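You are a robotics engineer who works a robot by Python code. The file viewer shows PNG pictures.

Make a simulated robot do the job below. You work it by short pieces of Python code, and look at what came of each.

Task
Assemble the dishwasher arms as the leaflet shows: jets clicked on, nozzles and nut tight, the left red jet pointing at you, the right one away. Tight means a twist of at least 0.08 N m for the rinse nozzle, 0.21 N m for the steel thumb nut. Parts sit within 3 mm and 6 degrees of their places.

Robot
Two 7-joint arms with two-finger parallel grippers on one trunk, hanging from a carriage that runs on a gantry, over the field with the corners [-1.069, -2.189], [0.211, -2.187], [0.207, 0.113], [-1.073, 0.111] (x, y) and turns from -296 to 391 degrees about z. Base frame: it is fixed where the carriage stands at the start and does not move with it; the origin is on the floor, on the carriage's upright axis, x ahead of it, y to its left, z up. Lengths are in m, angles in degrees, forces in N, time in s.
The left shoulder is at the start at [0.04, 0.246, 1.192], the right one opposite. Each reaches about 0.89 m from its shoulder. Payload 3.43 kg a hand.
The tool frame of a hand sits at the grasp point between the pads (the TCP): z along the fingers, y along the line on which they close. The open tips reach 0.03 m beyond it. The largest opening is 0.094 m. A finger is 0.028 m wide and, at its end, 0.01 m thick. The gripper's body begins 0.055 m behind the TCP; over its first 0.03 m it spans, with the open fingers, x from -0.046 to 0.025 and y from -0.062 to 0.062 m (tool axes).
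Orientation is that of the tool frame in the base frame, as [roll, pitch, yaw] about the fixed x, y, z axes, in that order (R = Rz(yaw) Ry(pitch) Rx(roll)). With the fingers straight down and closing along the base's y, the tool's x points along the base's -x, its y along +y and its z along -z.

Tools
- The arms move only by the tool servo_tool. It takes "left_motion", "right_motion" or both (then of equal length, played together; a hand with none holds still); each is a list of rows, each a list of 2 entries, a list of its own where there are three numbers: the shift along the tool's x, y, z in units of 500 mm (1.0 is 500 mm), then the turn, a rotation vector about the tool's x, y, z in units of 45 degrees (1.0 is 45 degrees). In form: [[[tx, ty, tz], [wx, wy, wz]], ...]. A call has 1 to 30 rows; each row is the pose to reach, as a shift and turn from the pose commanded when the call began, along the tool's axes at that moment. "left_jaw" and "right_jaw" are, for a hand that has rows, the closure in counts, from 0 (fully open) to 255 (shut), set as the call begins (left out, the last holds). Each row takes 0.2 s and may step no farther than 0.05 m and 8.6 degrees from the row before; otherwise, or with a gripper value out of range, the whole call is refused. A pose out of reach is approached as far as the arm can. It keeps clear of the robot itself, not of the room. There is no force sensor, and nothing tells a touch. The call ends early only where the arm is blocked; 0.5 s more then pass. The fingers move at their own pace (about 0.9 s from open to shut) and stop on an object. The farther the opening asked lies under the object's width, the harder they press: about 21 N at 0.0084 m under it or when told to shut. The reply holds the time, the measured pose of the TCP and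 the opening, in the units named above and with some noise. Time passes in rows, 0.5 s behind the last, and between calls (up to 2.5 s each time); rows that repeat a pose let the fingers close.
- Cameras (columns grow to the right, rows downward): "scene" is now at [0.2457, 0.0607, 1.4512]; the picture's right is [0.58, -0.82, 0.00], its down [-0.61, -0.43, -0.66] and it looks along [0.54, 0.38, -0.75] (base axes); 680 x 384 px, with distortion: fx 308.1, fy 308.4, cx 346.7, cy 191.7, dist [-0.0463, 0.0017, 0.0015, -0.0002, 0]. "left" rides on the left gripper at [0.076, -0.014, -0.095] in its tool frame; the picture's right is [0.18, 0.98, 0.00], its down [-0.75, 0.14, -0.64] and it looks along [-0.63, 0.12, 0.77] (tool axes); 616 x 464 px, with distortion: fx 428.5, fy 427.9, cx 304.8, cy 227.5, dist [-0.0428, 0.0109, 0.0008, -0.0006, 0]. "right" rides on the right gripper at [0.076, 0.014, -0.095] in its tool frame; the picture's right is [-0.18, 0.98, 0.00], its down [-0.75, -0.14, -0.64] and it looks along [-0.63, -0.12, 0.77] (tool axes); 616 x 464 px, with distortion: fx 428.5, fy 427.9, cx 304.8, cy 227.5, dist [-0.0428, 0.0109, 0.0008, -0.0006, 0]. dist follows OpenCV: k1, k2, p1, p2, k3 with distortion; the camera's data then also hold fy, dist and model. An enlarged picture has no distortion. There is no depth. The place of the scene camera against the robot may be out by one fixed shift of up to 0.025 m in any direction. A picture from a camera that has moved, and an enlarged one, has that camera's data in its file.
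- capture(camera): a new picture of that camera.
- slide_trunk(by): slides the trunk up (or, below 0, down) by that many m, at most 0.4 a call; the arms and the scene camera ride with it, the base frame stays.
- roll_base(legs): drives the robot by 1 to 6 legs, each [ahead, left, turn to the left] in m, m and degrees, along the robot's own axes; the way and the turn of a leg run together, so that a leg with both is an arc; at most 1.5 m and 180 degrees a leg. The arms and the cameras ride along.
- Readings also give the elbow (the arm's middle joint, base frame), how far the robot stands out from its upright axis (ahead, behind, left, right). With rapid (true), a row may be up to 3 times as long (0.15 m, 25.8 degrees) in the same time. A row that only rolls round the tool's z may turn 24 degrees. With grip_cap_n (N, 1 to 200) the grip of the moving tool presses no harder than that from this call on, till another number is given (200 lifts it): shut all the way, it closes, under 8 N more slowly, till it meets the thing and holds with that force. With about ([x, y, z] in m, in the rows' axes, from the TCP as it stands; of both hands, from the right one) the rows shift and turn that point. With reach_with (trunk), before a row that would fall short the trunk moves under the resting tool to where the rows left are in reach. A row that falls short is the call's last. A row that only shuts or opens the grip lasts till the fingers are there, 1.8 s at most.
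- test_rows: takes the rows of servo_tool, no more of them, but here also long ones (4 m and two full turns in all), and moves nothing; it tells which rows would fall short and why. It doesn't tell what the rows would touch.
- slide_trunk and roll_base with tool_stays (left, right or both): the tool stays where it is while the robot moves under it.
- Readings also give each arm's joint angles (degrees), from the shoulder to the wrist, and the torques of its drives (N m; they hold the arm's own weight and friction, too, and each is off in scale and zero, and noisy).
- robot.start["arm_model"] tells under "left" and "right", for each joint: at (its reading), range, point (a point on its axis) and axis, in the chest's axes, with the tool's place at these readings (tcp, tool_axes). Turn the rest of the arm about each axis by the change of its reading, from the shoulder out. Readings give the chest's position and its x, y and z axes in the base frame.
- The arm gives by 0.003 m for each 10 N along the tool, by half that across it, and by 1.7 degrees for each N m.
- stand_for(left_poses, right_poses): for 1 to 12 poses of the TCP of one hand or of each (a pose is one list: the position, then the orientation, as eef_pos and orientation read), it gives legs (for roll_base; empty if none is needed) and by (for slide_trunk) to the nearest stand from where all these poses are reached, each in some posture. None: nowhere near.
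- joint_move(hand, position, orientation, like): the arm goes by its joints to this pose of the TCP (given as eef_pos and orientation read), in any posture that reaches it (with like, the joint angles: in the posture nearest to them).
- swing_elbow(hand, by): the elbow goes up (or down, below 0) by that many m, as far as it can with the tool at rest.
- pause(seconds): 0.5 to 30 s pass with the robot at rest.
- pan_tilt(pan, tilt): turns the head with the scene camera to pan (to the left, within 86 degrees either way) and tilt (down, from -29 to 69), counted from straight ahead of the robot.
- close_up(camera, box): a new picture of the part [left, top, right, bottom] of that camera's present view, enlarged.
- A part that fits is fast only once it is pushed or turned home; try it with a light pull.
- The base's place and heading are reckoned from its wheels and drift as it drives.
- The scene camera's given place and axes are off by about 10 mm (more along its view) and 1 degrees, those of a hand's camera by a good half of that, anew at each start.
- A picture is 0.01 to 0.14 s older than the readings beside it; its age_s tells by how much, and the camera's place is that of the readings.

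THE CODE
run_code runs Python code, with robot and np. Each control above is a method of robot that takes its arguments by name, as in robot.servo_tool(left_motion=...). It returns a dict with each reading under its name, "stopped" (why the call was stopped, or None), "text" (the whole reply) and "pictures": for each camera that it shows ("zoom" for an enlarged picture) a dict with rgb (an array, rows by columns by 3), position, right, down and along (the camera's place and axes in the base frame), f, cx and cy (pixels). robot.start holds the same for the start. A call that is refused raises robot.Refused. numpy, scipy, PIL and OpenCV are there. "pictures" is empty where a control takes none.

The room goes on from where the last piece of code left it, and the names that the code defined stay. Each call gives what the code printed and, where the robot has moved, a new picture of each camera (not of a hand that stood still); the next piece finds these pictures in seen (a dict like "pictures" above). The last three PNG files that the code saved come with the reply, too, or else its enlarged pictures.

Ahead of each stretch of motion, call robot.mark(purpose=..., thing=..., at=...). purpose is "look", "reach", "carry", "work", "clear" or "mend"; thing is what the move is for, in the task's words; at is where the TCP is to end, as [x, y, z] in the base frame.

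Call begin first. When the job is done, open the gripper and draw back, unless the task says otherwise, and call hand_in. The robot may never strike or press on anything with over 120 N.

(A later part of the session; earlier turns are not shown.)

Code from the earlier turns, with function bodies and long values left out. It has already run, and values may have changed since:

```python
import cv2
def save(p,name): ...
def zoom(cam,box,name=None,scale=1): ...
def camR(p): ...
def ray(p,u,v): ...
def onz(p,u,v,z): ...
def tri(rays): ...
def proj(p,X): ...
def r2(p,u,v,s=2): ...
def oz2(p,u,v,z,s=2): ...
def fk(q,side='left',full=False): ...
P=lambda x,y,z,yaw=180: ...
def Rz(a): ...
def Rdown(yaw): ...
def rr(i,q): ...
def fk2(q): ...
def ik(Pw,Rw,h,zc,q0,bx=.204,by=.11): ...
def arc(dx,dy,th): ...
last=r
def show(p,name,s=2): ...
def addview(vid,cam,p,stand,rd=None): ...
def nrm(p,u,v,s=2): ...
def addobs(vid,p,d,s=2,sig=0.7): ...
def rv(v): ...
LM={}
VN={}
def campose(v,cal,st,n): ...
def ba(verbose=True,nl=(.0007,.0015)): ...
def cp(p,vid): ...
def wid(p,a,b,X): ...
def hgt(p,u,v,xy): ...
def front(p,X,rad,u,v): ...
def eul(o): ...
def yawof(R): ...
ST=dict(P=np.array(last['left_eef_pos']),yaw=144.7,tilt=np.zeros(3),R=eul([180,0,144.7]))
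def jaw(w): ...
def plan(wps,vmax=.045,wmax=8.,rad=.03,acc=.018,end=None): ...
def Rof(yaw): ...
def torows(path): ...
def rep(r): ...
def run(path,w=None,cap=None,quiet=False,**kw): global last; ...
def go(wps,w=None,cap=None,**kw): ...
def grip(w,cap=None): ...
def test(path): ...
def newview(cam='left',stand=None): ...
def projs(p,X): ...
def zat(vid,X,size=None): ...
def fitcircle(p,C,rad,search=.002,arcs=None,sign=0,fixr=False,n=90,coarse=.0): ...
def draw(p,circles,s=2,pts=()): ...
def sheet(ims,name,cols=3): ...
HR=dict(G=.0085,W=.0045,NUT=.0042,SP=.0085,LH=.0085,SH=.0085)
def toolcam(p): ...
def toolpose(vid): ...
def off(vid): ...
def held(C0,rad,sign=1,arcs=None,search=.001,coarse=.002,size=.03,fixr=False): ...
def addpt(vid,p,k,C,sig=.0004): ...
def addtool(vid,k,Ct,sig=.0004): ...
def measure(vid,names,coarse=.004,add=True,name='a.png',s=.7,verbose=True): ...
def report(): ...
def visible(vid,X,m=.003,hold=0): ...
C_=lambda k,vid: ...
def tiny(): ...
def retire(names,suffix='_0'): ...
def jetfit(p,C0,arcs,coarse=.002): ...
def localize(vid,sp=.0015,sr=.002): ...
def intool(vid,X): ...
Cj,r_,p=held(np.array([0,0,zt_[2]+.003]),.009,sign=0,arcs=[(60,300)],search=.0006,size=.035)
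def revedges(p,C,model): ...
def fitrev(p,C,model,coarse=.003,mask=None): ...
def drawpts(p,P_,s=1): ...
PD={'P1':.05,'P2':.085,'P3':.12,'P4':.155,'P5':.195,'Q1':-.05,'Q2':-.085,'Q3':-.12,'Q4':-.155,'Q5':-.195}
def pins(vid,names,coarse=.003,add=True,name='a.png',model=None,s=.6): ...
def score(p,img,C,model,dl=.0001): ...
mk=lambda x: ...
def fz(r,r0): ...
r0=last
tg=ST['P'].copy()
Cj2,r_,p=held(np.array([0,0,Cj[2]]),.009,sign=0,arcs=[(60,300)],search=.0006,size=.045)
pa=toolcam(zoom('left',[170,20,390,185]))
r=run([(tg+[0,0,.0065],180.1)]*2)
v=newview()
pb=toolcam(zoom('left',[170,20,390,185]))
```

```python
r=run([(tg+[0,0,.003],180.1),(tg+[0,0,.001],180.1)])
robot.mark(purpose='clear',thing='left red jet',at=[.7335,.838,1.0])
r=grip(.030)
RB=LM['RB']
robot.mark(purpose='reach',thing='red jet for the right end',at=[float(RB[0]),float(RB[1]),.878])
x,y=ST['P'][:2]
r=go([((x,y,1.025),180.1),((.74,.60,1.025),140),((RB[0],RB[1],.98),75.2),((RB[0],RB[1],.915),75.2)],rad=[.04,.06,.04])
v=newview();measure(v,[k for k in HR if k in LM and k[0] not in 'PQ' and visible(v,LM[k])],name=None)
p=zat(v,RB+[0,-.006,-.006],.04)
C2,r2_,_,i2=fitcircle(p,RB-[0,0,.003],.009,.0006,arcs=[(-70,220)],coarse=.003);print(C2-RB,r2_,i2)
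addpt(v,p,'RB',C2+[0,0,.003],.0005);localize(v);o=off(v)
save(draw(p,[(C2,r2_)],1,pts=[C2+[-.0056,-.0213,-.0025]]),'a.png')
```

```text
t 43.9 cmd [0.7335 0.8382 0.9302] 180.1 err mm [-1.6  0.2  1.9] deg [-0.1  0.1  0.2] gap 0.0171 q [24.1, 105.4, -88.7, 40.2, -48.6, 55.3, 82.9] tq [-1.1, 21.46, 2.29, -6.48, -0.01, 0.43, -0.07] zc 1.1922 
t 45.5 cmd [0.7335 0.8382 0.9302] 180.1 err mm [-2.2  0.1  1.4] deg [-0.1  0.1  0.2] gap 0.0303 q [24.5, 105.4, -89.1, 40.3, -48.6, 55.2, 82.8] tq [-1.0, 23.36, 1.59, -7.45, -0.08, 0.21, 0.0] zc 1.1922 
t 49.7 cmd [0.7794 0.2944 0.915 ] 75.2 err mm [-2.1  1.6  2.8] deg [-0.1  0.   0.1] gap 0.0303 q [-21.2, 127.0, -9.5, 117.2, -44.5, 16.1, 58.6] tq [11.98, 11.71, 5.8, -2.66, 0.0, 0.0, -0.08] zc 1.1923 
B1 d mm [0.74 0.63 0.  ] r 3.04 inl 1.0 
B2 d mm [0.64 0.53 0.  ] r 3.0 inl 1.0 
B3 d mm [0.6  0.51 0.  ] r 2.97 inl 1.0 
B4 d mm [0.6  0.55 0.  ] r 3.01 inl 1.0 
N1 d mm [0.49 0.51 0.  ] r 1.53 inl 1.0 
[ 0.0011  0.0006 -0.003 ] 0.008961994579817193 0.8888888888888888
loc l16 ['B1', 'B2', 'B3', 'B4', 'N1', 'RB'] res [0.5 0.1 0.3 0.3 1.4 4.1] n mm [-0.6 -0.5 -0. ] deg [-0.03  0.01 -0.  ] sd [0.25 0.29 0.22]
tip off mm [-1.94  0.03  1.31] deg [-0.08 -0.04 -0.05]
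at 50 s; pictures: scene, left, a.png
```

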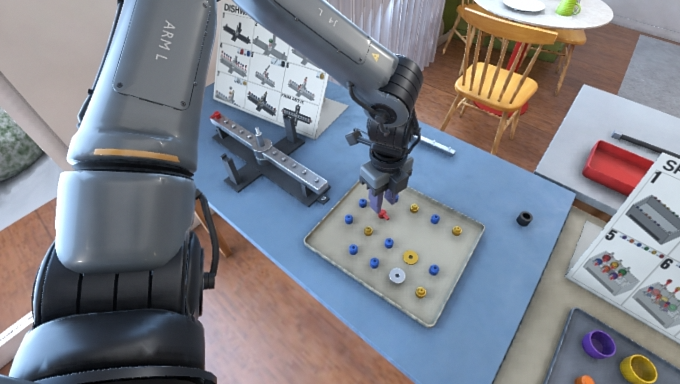

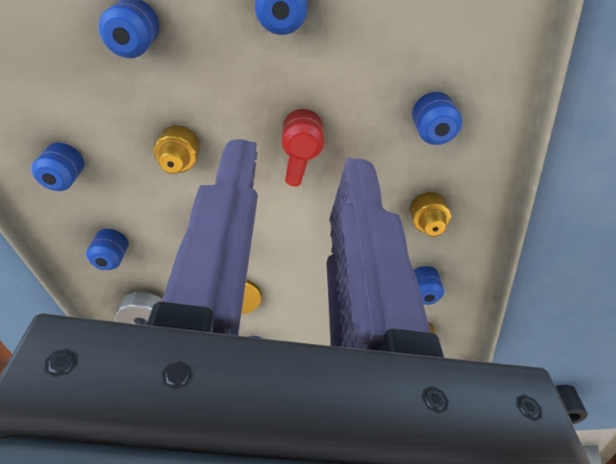

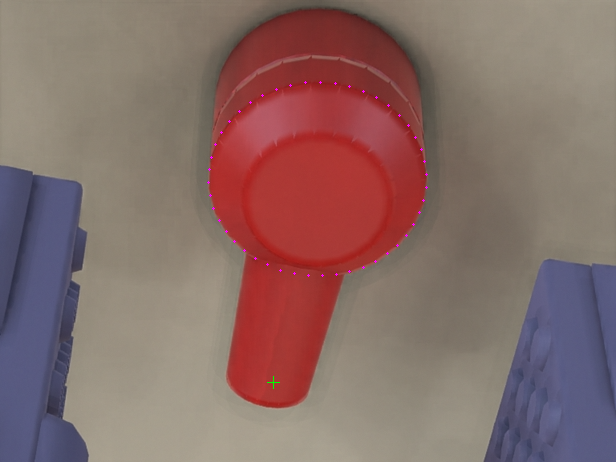

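```python
LM['RB'][:2]+=[.0005,.0001];RB=LM['RB']
tg=np.array([RB[0],RB[1],RB[2]-.0125+.03])-o
r=go([(tg,74.5)],vmax=.02,acc=.008)
def trayvis(vid,skip=()): return [k for k in HR if k in LM and k[0] in 'BNW' and k not in skip and visible(vid,LM[k],m=.001)]
v=newview();measure(v,trayvis(v),name=None,verbose=False);localize(v)
zt_=intool(v,LM['RB']);print('top in tool',zt_*1000)
r=run([(ST['P']+ST['R']@[0,zt_[1],0],74.5)]*3,w=0)
Cj,r_,p=held(np.array([zt_[0],0,zt_[2]+.003]),.009,sign=0,arcs=[(-55,80),(100,140)],search=.0005,size=.05,fixr=True)
save(draw(p,[(Cj,r_)],2,pts=[Cj+[-.0218,0,.0024]]),'a.png')
```

```text
t 51.0 cmd [0.7818 0.2945 0.8766] 74.5 err mm [-0.9  0.7  0.3] deg [-0.1 -0.1  0.3] gap 0.0303 q [-29.0, 124.7, -6.9, 114.9, -42.0, 12.2, 57.6] tq [12.37, 11.47, 5.13, -1.89, -0.09, 0.02, -0.06] zc 1.1923 
loc l17 ['B2', 'B3', 'B4', 'N1', 'N2'] res [0.5 0.3 0.2 0.9 0. ] n mm [-0.6 -0.4 -1.7] deg [ 0.04 -0.01  0.06] sd [0.22 0.19 0.19]
top in tool [ 0.2554  0.2633 16.2114]
t 52.2 cmd [0.7821 0.2944 0.8766] 74.5 err mm [-1.5  0.1  0.7] deg [-0.1 -0.1  0.3] gap 0.0172 q [-29.2, 124.8, -6.7, 114.8, -42.0, 12.2, 57.7] tq [12.11, 12.14, 5.57, -2.57, -0.14, 0.11, -0.02] zc 1.1923 
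held [-0.209   0.7841 19.2114] r 9.0 inl 0.45555555555555555
at 52 s; pictures: scene, left, a.png
```

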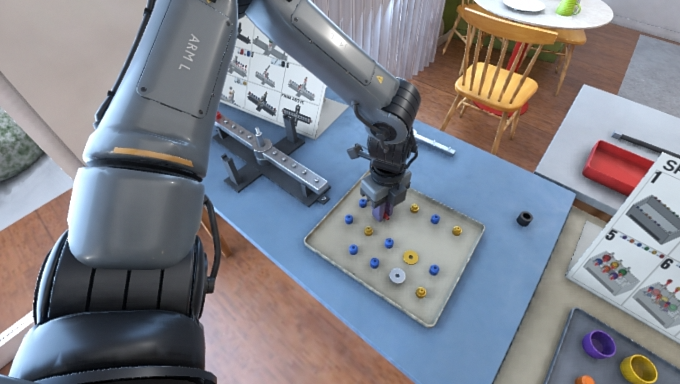

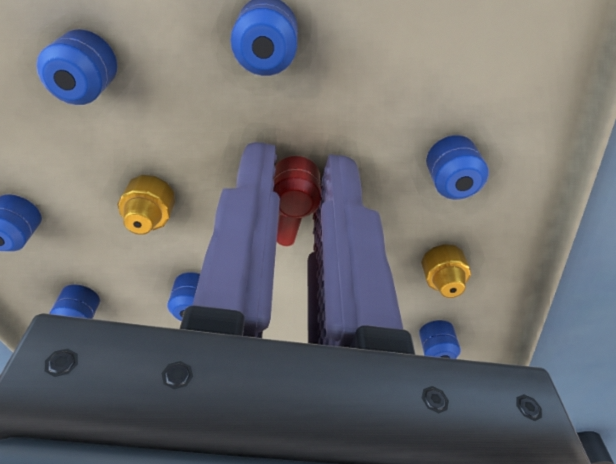

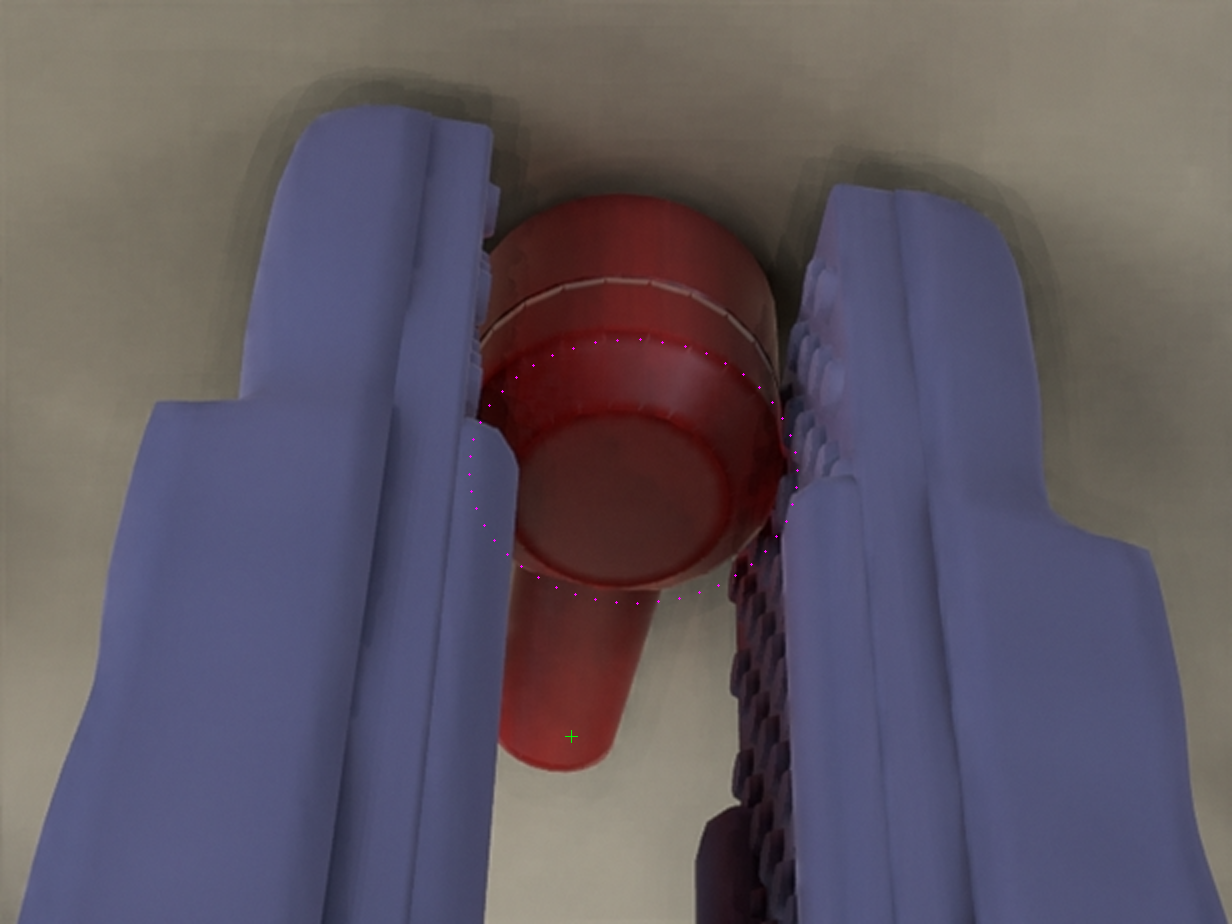

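```python
FL=np.diag([1,-1,-1.])
def upcam(p):
    q=toolcam(p)
    for k in('position','right','down','along'): q[k]=FL@q[k]
    return q
def heldrev(model,C0,size=.04,coarse=.002,gap=None):
    pf=toolcam(robot.capture(camera='left')['pictures']['left']);u=proj(pf,np.array(C0)+[0,0,.006]);w=max(103,size*pf['f']/np.linalg.norm(C0-pf['position'])*4/3);h=w*.753
    p=upcam(zoom('left',[int(u[0]-w/2),int(u[1]-h/2),int(u[0]+w/2),int(u[1]+h/2)]))
    g=last['left_finger_gap']/2
    C,q,X=fitrev(p,FL@np.array(C0),model,coarse,mask=lambda x:(x[1]<g-.0035)and(x[1]>-g+.001))
    print('held',np.round(FL@C*1000,2),'q',round(q,2));return FL@C,drawpts(p,C+X,1)
RED=[(.0058,0,'all'),(.009,-.003,'all'),(.009,-.0168,'front')]
Cj,im=heldrev(RED,zt_)
retire(['RB'])
Q5=LM['Q5'];robot.mark(purpose='carry',thing='red jet onto the right end pin',at=[float(Q5[0]),float(Q5[1]),.93])
x,y=ST['P'][:2];hx,hy=Q5[0]+Cj[0]+.0015,Q5[1]
r=go([((x,y,.95),80),((hx,hy,.99),180.1),((hx,hy,.955),180.1)],rad=[.05,.02])
v=newview();pins(v,['Q5','Q4','Q3','Q2'],name='b.png');localize(v,sp=.002);print('Q5 in tool',intool(v,LM['Q5'])*1000);o=off(v)
Cj,im2=heldrev(RED,Cj);sheet([im,im2],'a.png')
```

```text
held [ 0.04  0.08 16.21] q 1.45
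t 55.9 cmd [0.7319 0.4489 0.955 ] 180.1 err mm [-2.8 -0.9  1. ] deg [-0.1  0.2  0. ] gap 0.0172 q [22.2, 126.7, -49.6, 120.9, -54.0, 18.3, 139.4] tq [3.97, 15.26, 6.5, -3.12, -0.04, 0.04, -0.05] zc 1.1922 
Q5 d mm [-0.46 -2.46  0.  ] q 1.87
Q4 d mm [-0.34 -2.42  0.  ] q 2.52
Q3 d mm [-0.3  -2.38  0.  ] q 2.11
Q2 d mm [-0.26 -2.34  0.  ] q 2.27
loc l18 ['Q5', 'Q4', 'Q3', 'Q2'] res [0.4 0.1 0.1 0.1] n mm [ 0.5  2.4 -0.1] deg [-0.01 -0.    0.06] sd [0.36 0.33 0.37]
Q5 in tool [-1.0774  0.8822 50.3101]
tip off mm [-2.57 -0.86 -0.09] deg [-0.06  0.13 -0.1 ]
held [ 0.1  -0.34 16.21] q 1.94
at 56 s; pictures: scene, left, b.png, a.png
```

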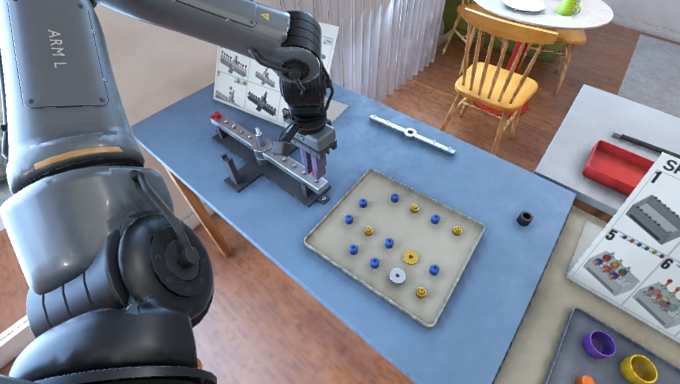

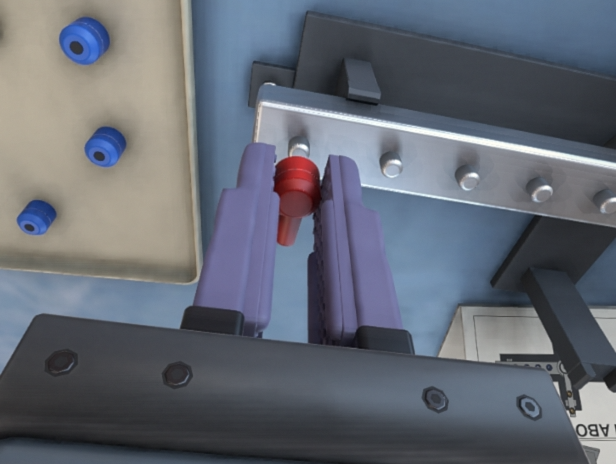

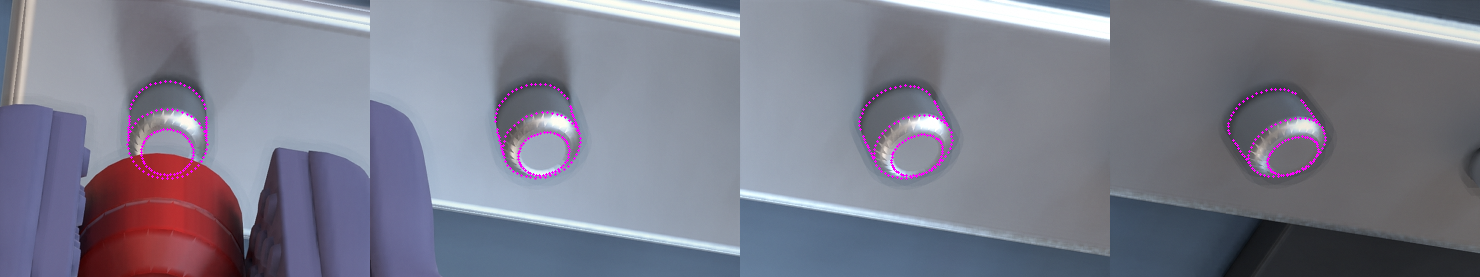

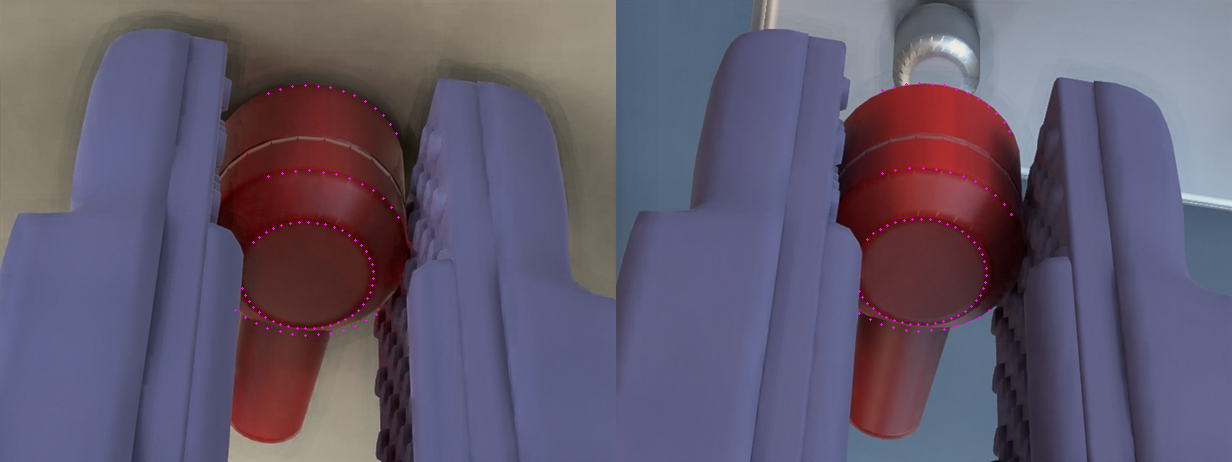

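```python
def seat(k,Cj,near,press=.0065,deep=.0094,lead=(0,0,0)):
    global r0,tgs
    r0=last;pt=intool(v,LM[k]);Tt,Rt_=toolpose(v)
    d=Rt_@(pt-np.array([Cj[0],Cj[1],Cj[2]+deep]))+np.array(lead);print('shift',d*1000)
    tgs=ST['P']+d;y=ST['yaw']
    robot.mark(purpose='work',thing=THING[0],at=[float(a) for a in tgs])
    r=go([(tgs+[0,0,.016],y),(tgs+[0,0,-press],y)],rad=.005,vmax=.008,acc=.005,end=.003);print('F',fz(r,r0))
def where(k,near,jets=(),**kw):
    global v
    v=newview()
    if near: pins(v,near,name=None,coarse=.005)
    if jets: measure(v,jets,name=None,coarse=.005)
    localize(v,**({'sp':.003}|kw));pt=intool(v,LM[k]);print(k,'in tool',np.round(pt*1000,2));return pt
THING=['red jet onto the right end pin']
Cj=np.array([.00015,-.00025,.0162])
seat('Q5',Cj,None);where('Q5',['Q4','Q3']);Cj2,im=heldrev(RED,Cj);save(im,'a.png')
```

```text
shift [  1.173    1.1071 -24.7139]
t 57.4 cmd [0.733  0.4501 0.9238] 180.1 err mm [-0.   0.5  4.7] deg [-0.2  0.  -0.2] gap 0.0176 q [21.3, 123.5, -52.1, 119.5, -52.1, 15.1, 138.7] tq [1.17, 11.72, 3.1, -2.4, -0.01, -0.62, -0.01] zc 1.1923 
F [-2.3821 -2.0003 15.1295]
Q4 d mm [ 1.5  -0.06  0.  ] q 2.66
Q3 d mm [1.06 0.26 0.  ] q 2.15
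loc l19 ['Q4', 'Q3'] res [1.3 1.3] n mm [-0.3  0.8 -1.6] deg [ 0.05  0.   -0.07] sd [0.53 0.42 0.65]
Q5 in tool [ 1.4  -0.33 22.99]
held [-0.87  0.65 16.2 ] q 1.37
at 57 s; pictures: scene, left, a.png
```

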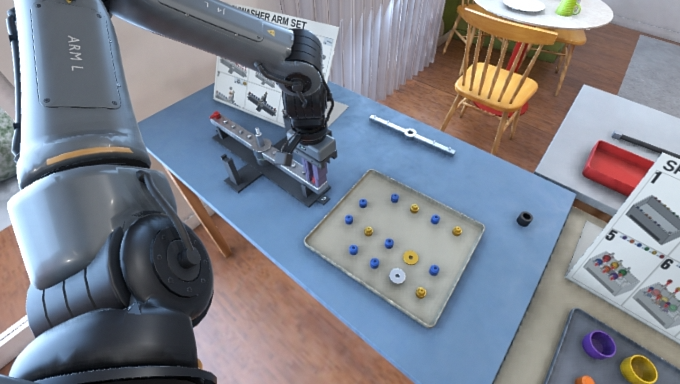

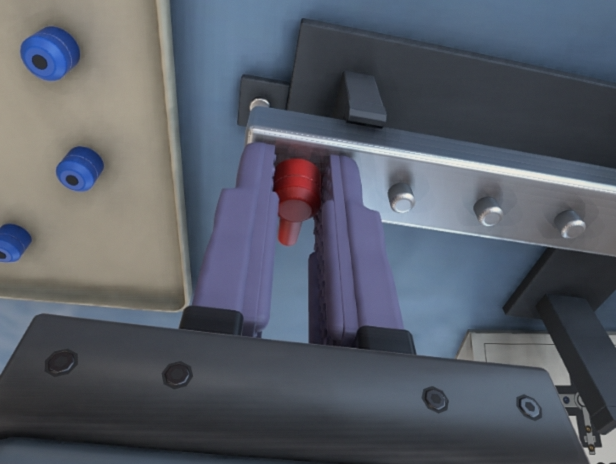

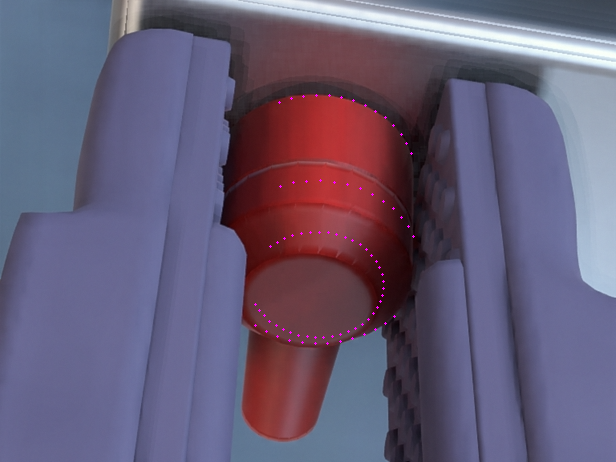

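```python
a=zoom('scene',[262,150,375,214],'a.png',2)
b=zoom('left',[240,130,380,250],'b.png',2)
```

```text
at 57 s; pictures: a.png, b.png
```

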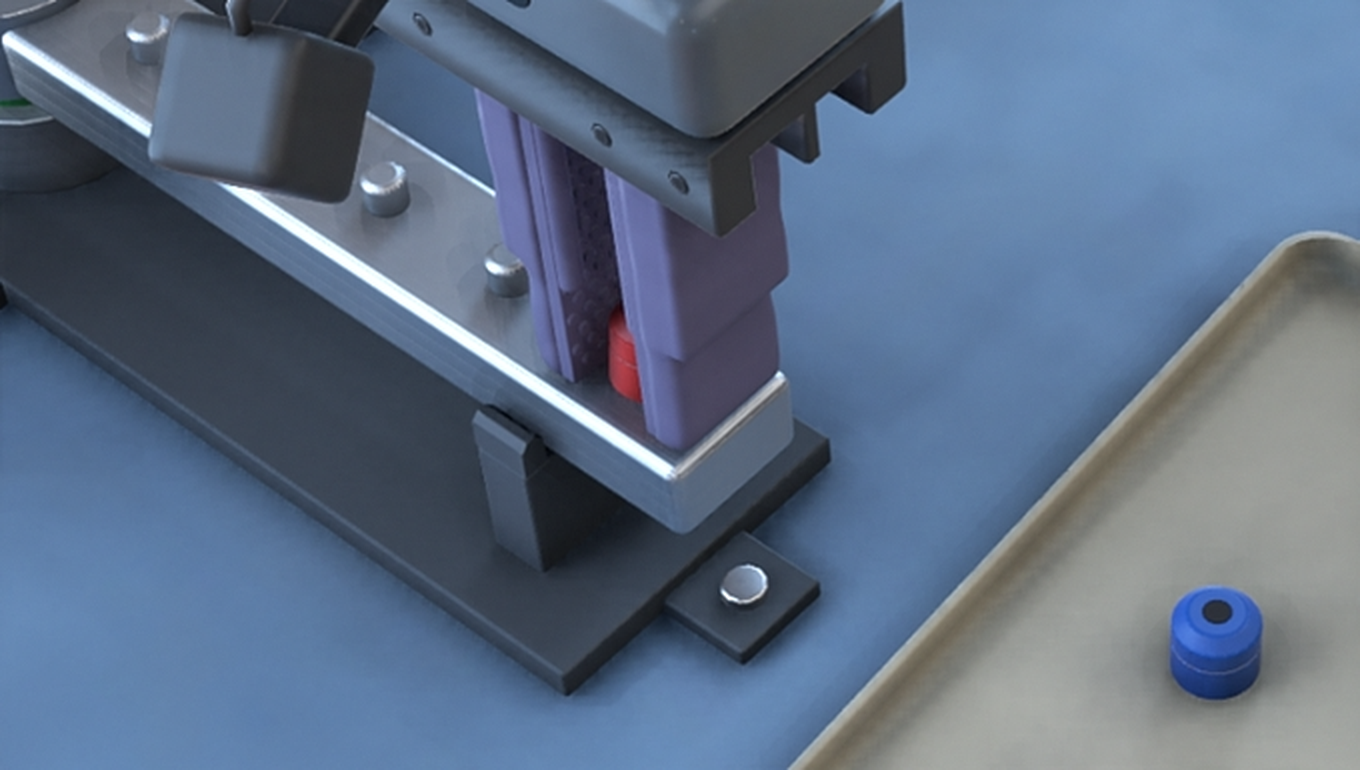

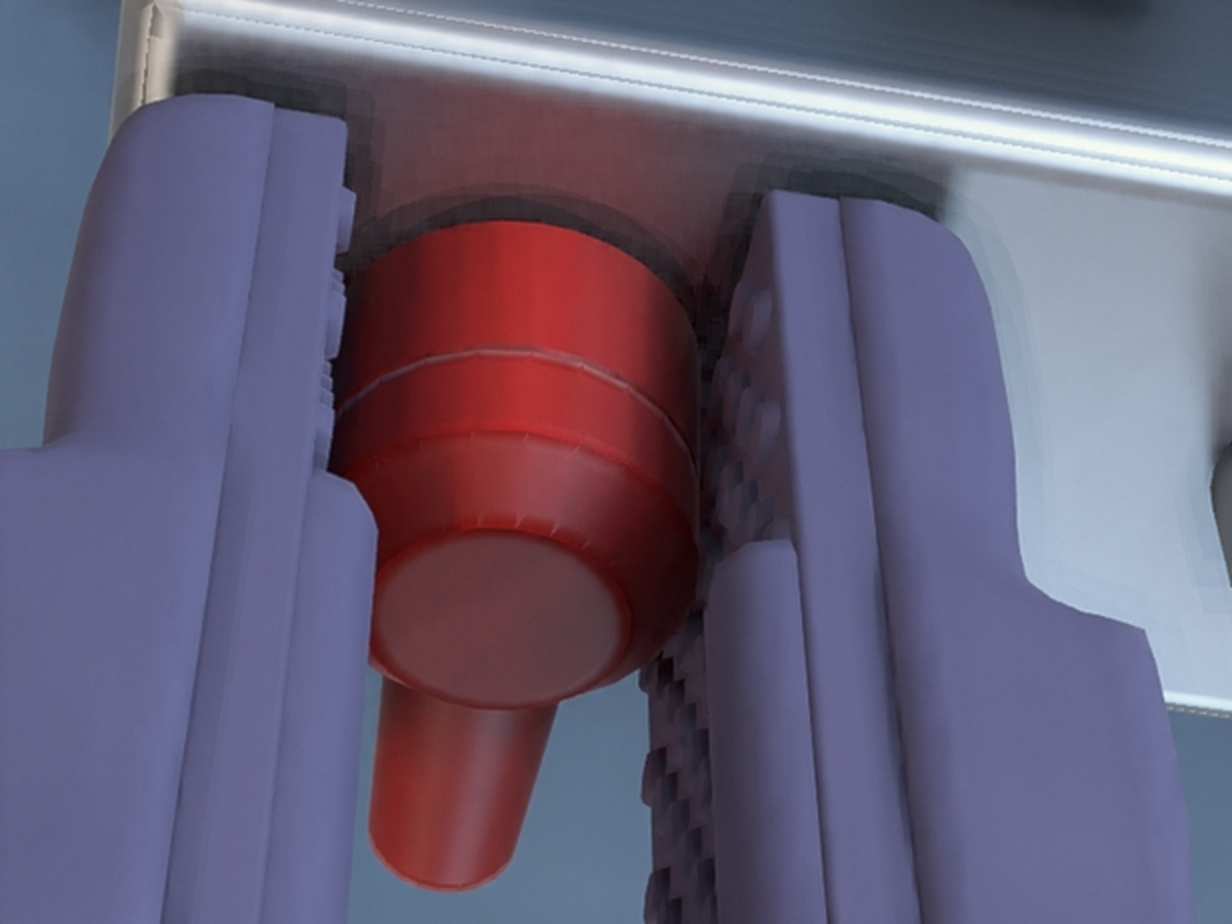

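```python
robot.mark(purpose='mend',thing='red jet leaning on the right end pin',at=[float(tgs[0]-.002),float(tgs[1]),float(tgs[2])])
y=ST['yaw']
r=run([(tgs+[-.001,0,-.004],y),(tgs+[-.002,0,-.0025],y)]);print('F',fz(r,r0))
r=run([(tgs+[-.002,0,-.0025],y)]*2+[(tgs+[-.0022,0,.0003],y)],w=.026)
pt=where('Q5',['Q4','Q3']);Cj2,im=heldrev(RED,pt-[0,0,.0094],coarse=.002)
zoom('left',[240,130,380,250],'b.png',1.5);save(im,'a.png')
```

```text
t 58.0 cmd [0.731  0.4501 0.9278] 180.1 err mm [ 0.5 -0.2  1.4] deg [-0.2 -0.1 -0.2] gap 0.0175 q [21.5, 123.9, -52.3, 119.9, -52.0, 15.0, 138.8] tq [3.31, 15.01, 4.73, -1.37, -0.58, 0.19, 0.04] zc 1.192 
F [ 2.3997 -0.7648  2.5528]
t 59.1 cmd [0.7308 0.4501 0.9306] 180.1 err mm [-1.5  1.3  1.5] deg [ 0.  -0.1  0.2] gap 0.0264 q [21.9, 124.3, -52.3, 120.1, -52.1, 15.2, 139.2] tq [3.84, 15.23, 6.12, -2.35, -0.09, 0.14, 0.01] zc 1.1922 
Q4 d mm [1.26 1.82 0.  ] q 2.46
Q3 d mm [0.98 2.26 0.  ] q 2.06
loc l20 ['Q4', 'Q3'] res [0.8 0.8] n mm [ 0.1 -1.  -1.8] deg [ 0.02  0.   -0.05] sd [0.53 0.42 0.67]
Q5 in tool [-0.72 -0.82 25.67]
held [-0.7  -0.64 16.27] q 1.98
at 59 s; pictures: scene, left, b.png, a.png
```

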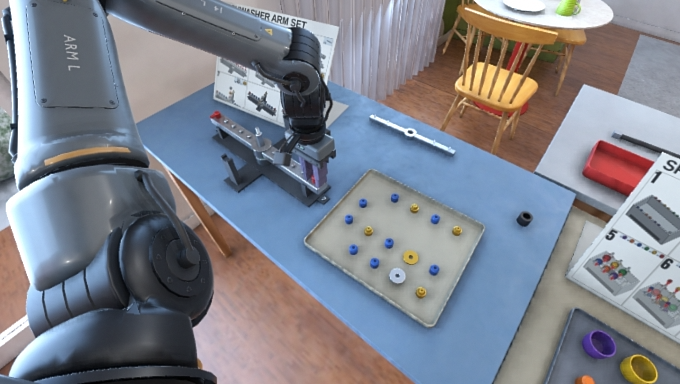

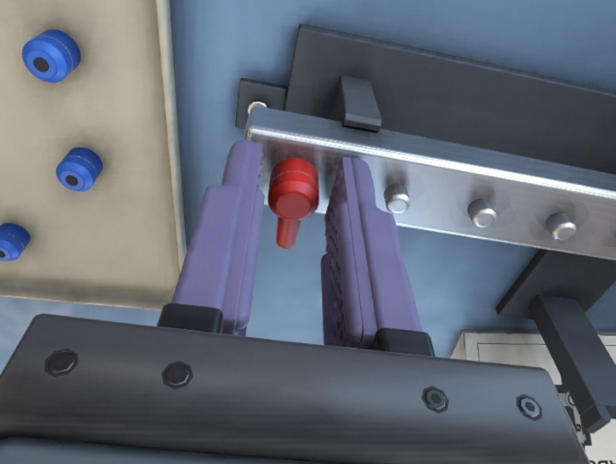

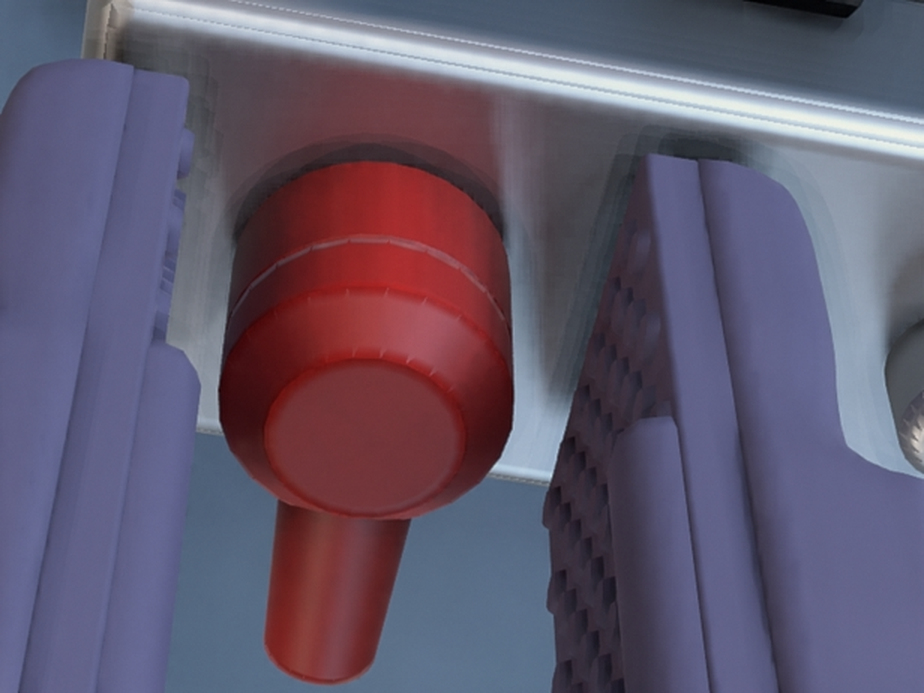

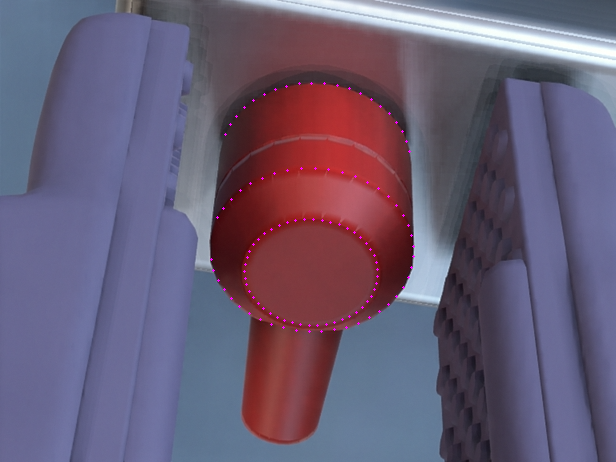

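```python
tg=ST['P']+[.0002,-.0006,0];r0=last
r=run([(tg,y)]*3,w=0)
robot.mark(purpose='work',thing='red jet onto the right end pin',at=[float(a) for a in tg])
r=run([(tg+[0,0,-.003],y),(tg+[0,0,-.0055],y),(tg+[0,0,-.0065],y)]);print('F',fz(r,r0))
pt=where('Q5',['Q4','Q3']);pa=toolcam(zoom('left',[220,50,460,250]))
r=run([(tg+[0,0,-.001],y),(tg+[0,0,.004],y),(tg+[0,0,.0055],y)]);print('F',fz(r,r0))
pt=where('Q5',['Q4','Q3'],sr=.01,sp=.005);pb=toolcam(zoom('left',[220,50,460,250]));sheet([pa['rgb'],pb['rgb']],'a.png')
```

```text
t 60.3 cmd [0.731  0.4495 0.9306] 180.1 err mm [-1.3  0.3  1.5] deg [ 0.  -0.1  0.2] gap 0.017 q [21.8, 124.1, -52.1, 120.1, -52.2, 15.2, 139.3] tq [3.41, 15.1, 6.67, -2.37, -0.1, 0.14, -0.01] zc 1.1922 
t 61.0 cmd [0.731  0.4495 0.9241] 180.1 err mm [-0.4  0.6  8.3] deg [-0.2 -0.   0.1] gap 0.017 q [21.7, 123.9, -52.2, 120.0, -52.2, 15.0, 139.3] tq [2.22, 12.33, 3.53, -2.73, 0.46, -0.73, -0.05] zc 1.1925 
F [-4.6976 -1.4987 13.5078]
Q4 d mm [-0.5   0.06  0.  ] q 2.64
Q3 d mm [-0.5  0.5  0. ] q 2.18
loc l21 ['Q4', 'Q3'] res [0.1 0.1] n mm [ 1.5  0.6 -1.5] deg [-0. -0. -0.] sd [0.52 0.42 0.66]
Q5 in tool [-0.03 -0.03 24.45]
t 62.0 cmd [0.731  0.4495 0.9361] 180.1 err mm [-1.4  0.8  0.1] deg [-0.5 -0.2  0.2] gap 0.017 q [22.4, 124.8, -52.3, 120.3, -52.2, 15.9, 139.1] tq [3.82, 15.92, 6.67, -2.6, -0.87, 0.23, 0.0] zc 1.1921 
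F [ 2.1938 -1.6325 -3.8021]
Q4 d mm [3.3  2.54 0.  ] q 2.37
Q3 d mm [2.94 4.34 0.  ] q 2.02
loc l22 ['Q4', 'Q3'] res [0.2 0.2] n mm [ 1.2  0.6 -6.5] deg [ 0.09  0.08 -0.39] sd [1.51 1.26 1.53]
Q5 in tool [-0.01 -0.47 24.32]
at 62 s; pictures: scene, left, a.png
```

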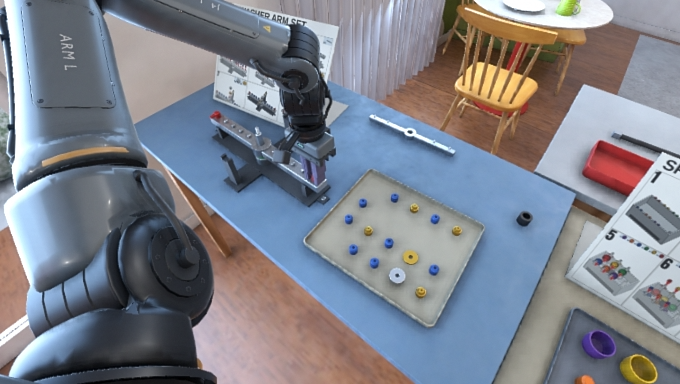

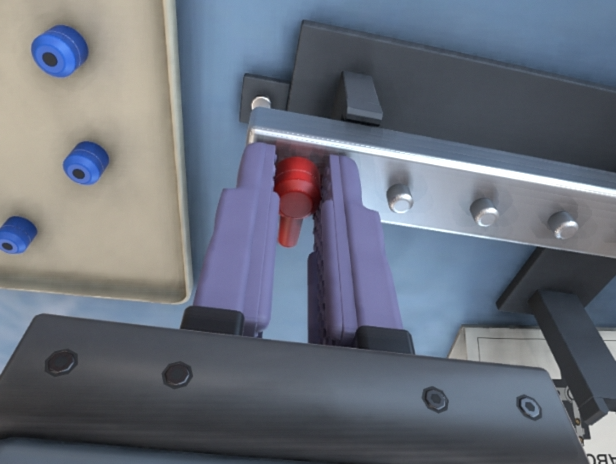

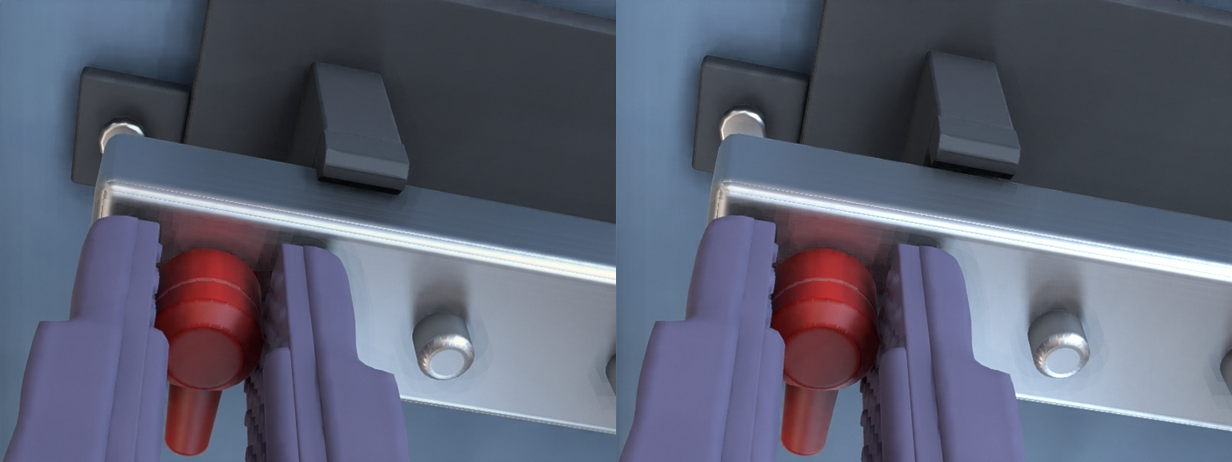

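```python
r=run([(tg+[0,0,.002],y),(tg+[0,0,.0003],y)])
robot.mark(purpose='clear',thing='right red jet',at=[.731,.45,.97])
r=grip(.028)
pt=where('Q5',['Q4','Q3','Q2']);Cj2,im=heldrev(RED,pt-[0,0,.0094],coarse=.002)
print('top-to-top',9.4-(Cj2[0]-pt[0])*1000/-(.0888/.117)*-1)
p=toolcam(zoom('left',[240,130,380,270]));save(draw(p,[],2,pts=[Cj2+[-.0218,0,.0054]]),'b.png');save(im,'a.png')
```

```text
t 62.8 cmd [0.731  0.4495 0.9309] 180.1 err mm [-0.   0.8  0.6] deg [-0.1 -0.2  0.2] gap 0.017 q [22.0, 124.2, -52.3, 120.1, -52.2, 15.1, 139.2] tq [2.92, 15.57, 5.92, -2.28, -0.91, 0.12, -0.06] zc 1.1922 
t 63.8 cmd [0.731  0.4495 0.9309] 180.1 err mm [-1.2  0.2  1.9] deg [-0.1 -0.1  0.2] gap 0.028 q [22.1, 124.3, -52.4, 120.2, -52.2, 15.2, 139.2] tq [3.69, 14.93, 6.84, -2.4, -0.12, 0.13, 0.01] zc 1.1922 
Q4 d mm [0.22 0.5  0.  ] q 2.61
Q3 d mm [-0.14  0.86  0.  ] q 2.21
Q2 d mm [0.58 2.14 0.  ] q 2.1
loc l23 ['Q4', 'Q3', 'Q2'] res [0.4 2.9 2. ] n mm [ 1.6  0.7 -2.4] deg [-0.07 -0.    0.05] sd [0.42 0.33 0.48]
Q5 in tool [-0.69 -1.46 25.91]
held [ 0.09 -1.48 16.51] q 1.95
top-to-top 8.372297297297296
at 64 s; pictures: scene, left, b.png, a.png
```

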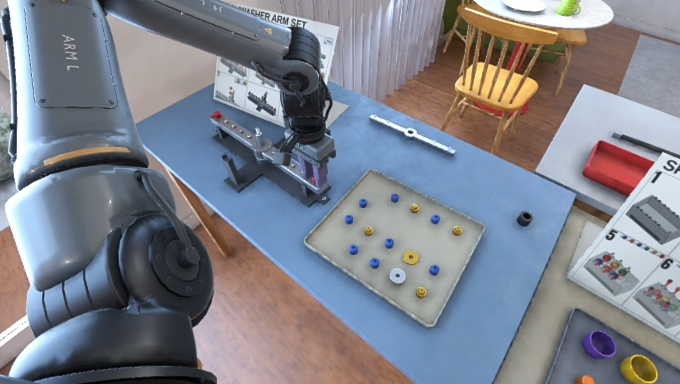

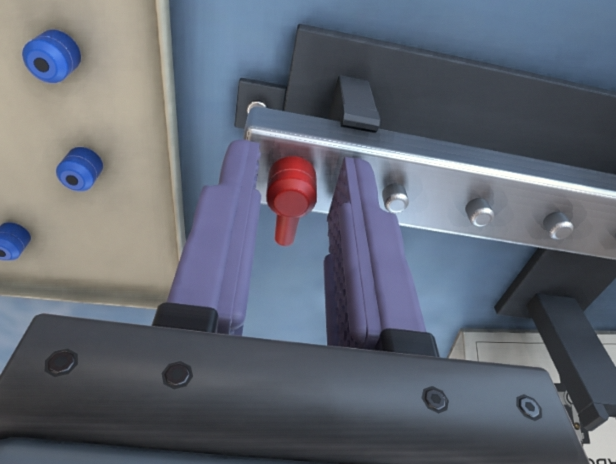

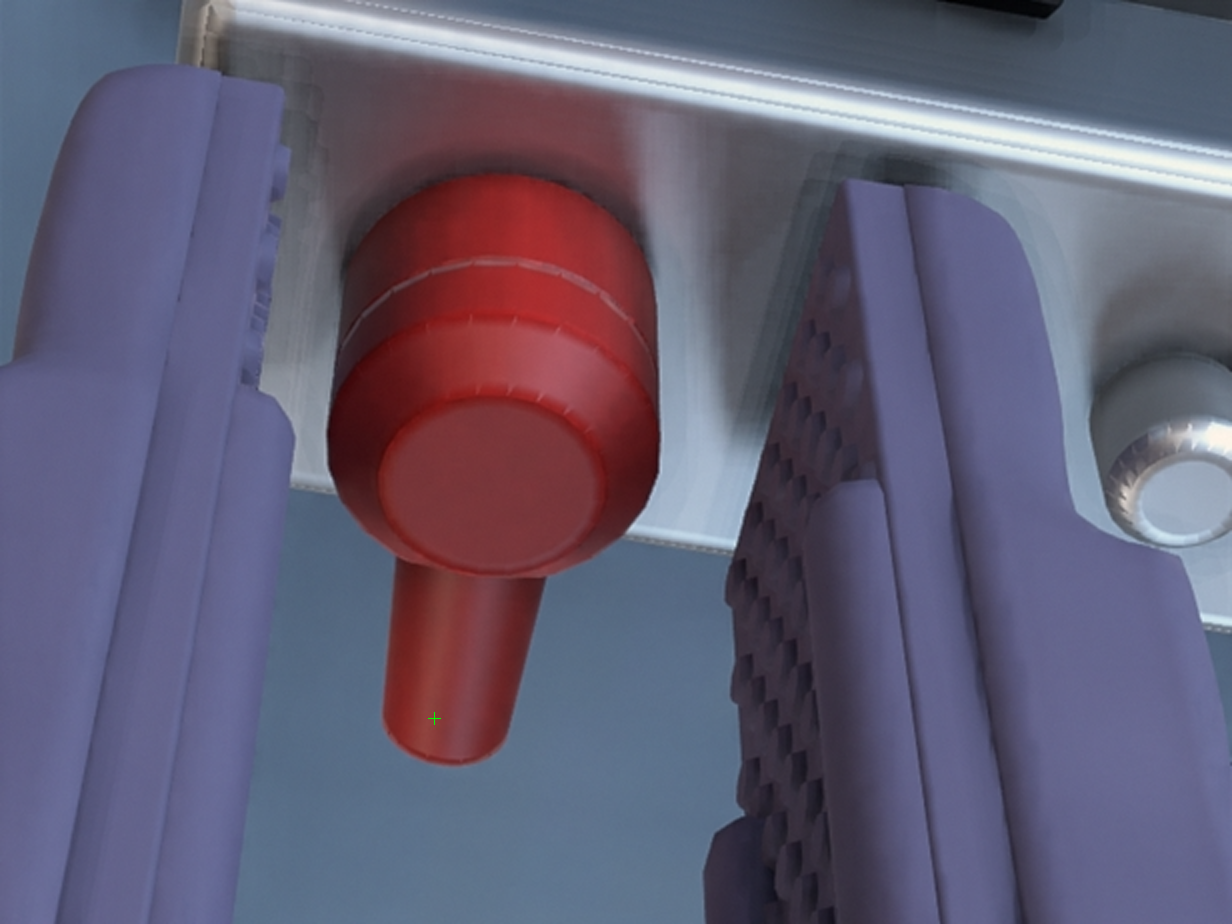

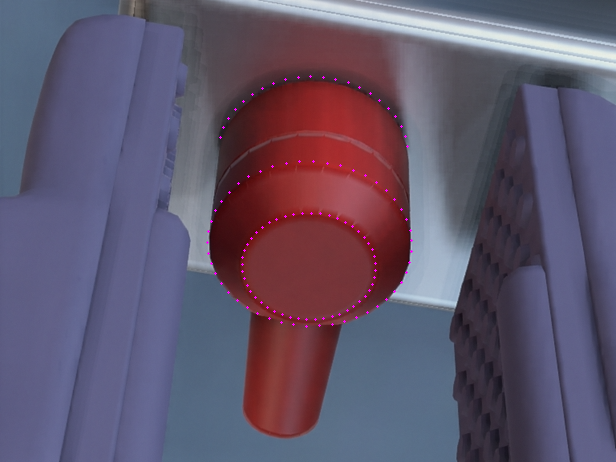

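```python
vs=newview('scene');VN[vs]=VN['s1'].copy()
out=pins(vs,['P1','P2','P3','P4','Q3'],coarse=.005,add=False,name=None)
Pl=np.array([out[k] for k in['P1','P2','P3','P4']]);dd=np.array([PD[k] for k in['P1','P2','P3','P4']])
co=np.polyfit(dd,Pl,1);P5e=co[0]*.195+co[1];print(P5e-LM['P5'],co[0])
p=zat(vs,P5e,.03)
for h in(.0083,.0094):
    C,q,X=fitrev(p,P5e+[0,0,h],RED,.002);print(h,(C-P5e)*1000,q)
sheet([cv2.resize(p['rgb'][130:260,270:420],None,fx=5,fy=5,interpolation=cv2.INTER_CUBIC),drawpts(p,C+X,5)[650:1300,1350:2100]],'a.png')
```

```text
P1 d mm [1.34 2.26 0.  ] q 1.8
P2 d mm [1.5  2.38 0.  ] q 1.78
P3 d mm [1.74 2.74 0.  ] q 1.79
P4 d mm [1.86 2.82 0.  ] q 1.72
Q3 d mm [0.46 1.7  0.  ] q 1.98
[ 0.0021  0.0031 -0.    ] [ 0.0031  1.0058 -0.    ]
0.0083 [0.42 0.7  8.3 ] 1.3028591824960842
0.0094 [-0.26 -0.9   9.4 ] 1.290359984621346
at 64 s; pictures: a.png
```

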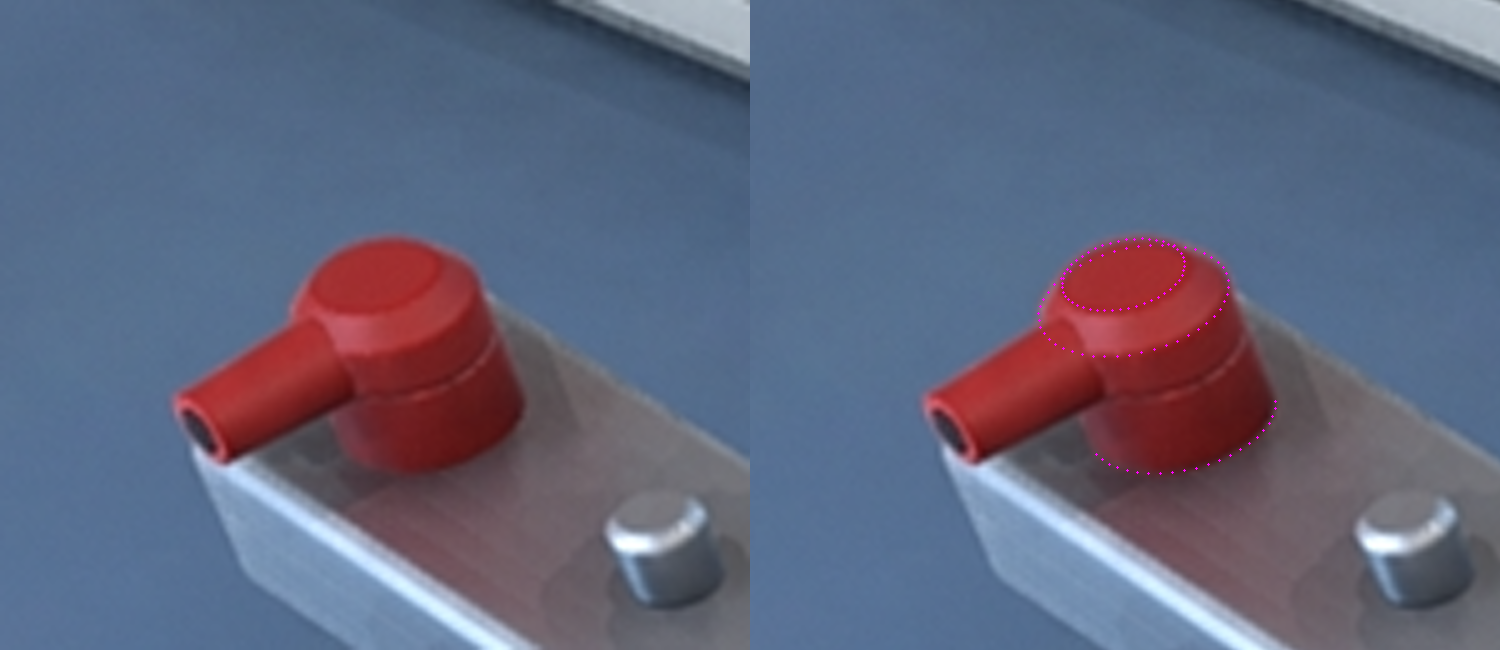

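```python
BLUE=[(.003,0,'all'),(.003,0,'all'),(.009,-.0036,'all'),(.009,-.0171,'front')]
OFFT=np.array([-.0015,0,0])
def pick(k,yaw,zlift,via=(),deep=.0137,gap=None,thing=None,model=BLUE,rad=None):
    global v,Cj,imh
    X=LM[k].copy();tg=X+[0,0,.03-deep]-OFFT
    robot.mark(purpose='reach',thing=thing,at=[float(a) for a in tg])
    x,y=ST['P'][:2]
    wp=[((x,y,zlift),ST['yaw'])]+list(via)+[((tg[0],tg[1],max(.955,(zlift if not via else via[-1][0][2])-.03)),yaw),(tg,yaw)]
    r=go(wp,w=gap,rad=rad or [.025]+[.06]*len(via)+[.045],end=.007)
    v=newview();measure(v,trayvis(v),name=None,verbose=False);localize(v);o=off(v)
    zt_=intool(v,LM[k]);print('top in tool',zt_*1000)
    assert abs(zt_[1])<.004 and abs(zt_[0])<.005 and abs(zt_[2]-(.03-deep))<.0025
    r=run([(ST['P']+ST['R']@[zt_[0]*.8*(abs(zt_[0])>.001),zt_[1]*.8,0],yaw)]*3,w=0)
    LMk=LM[k].copy();retire([k])
    v=newview();measure(v,trayvis(v),name=None,verbose=False);localize(v);zt_=intool(v,LMk)
    Cj,imh=heldrev(model,zt_*[1,0,1]);return r
retire(['Q5','P5'],'_r');LM['Q5']=LM['Q5_r'].copy();LM['P5']=LM['P5_r'].copy()
pick('B2',90,.975,thing='blue jet')
vs=newview('scene');VN[vs]=VN['s1'].copy()
out=pins(vs,['Q1','Q2','Q3','Q4'],coarse=.005,add=False,name=None)
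Pl=np.array([out[k] for k in out]);dd=np.array([PD[k] for k in out])
co=np.polyfit(dd,Pl,1);P5e=co[0]*-.195+co[1];p=zat(vs,P5e,.03)
for h in(.0083,.0094):
    C,q,X=fitrev(p,P5e+[0,0,h],RED,.002);print(h,(C-P5e)*1000,q)
sheet([imh,drawpts(p,C+X,3)[350:812,700:1316]],'a.png')
```

```text
t 67.6 cmd [0.721  0.3434 0.8768] 90.0 err mm [-2.1  0.6  0.3] deg [ 0.3 -0.  -0.2] gap 0.028 q [-5.1, 117.1, -27.3, 125.7, -48.7, 4.8, 67.2] tq [8.5, 14.49, 5.96, -0.85, -0.14, -0.01, 0.03] zc 1.1923 
loc l25 ['B2', 'B3', 'B4'] res [0.1 0.1 0. ] n mm [-0.6 -0.6 -0.6] deg [-0.    0.03  0.  ] sd [0.24 0.28 0.35]
tip off mm [-2.78  0.33  0.52] deg [ 0.19 -0.01 -0.18]
top in tool [-0.2819  1.2877 16.8221]
t 68.8 cmd [0.7221 0.3434 0.8768] 90.0 err mm [-1.9 -0.4  0.7] deg [ 0.2 -0.  -0.1] gap 0.0172 q [-5.3, 117.0, -27.0, 125.5, -48.9, 4.9, 67.1] tq [8.12, 14.45, 5.82, -0.79, -0.13, 0.06, -0.02] zc 1.1923 
loc l26 ['B3', 'B4'] res [0.2 0.2] n mm [-0.9 -0.5 -0.5] deg [-0.    0.01 -0.05] sd [0.32 0.39 0.61]
held [-0.14 -0.1  16.58] q 2.79
Q1 d mm [0.26 2.14 0.  ] q 1.87
Q2 d mm [0.22 1.86 0.  ] q 2.0
Q3 d mm [0.18 1.78 0.  ] q 2.01
Q4 d mm [-0.26  1.62  0.  ] q 1.8
0.0083 [0.34 0.5  8.3 ] 1.4583327244025406
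0.0094 [-0.34 -0.26  9.4 ] 1.4669918673176212
at 69 s; pictures: scene, left, a.png
```

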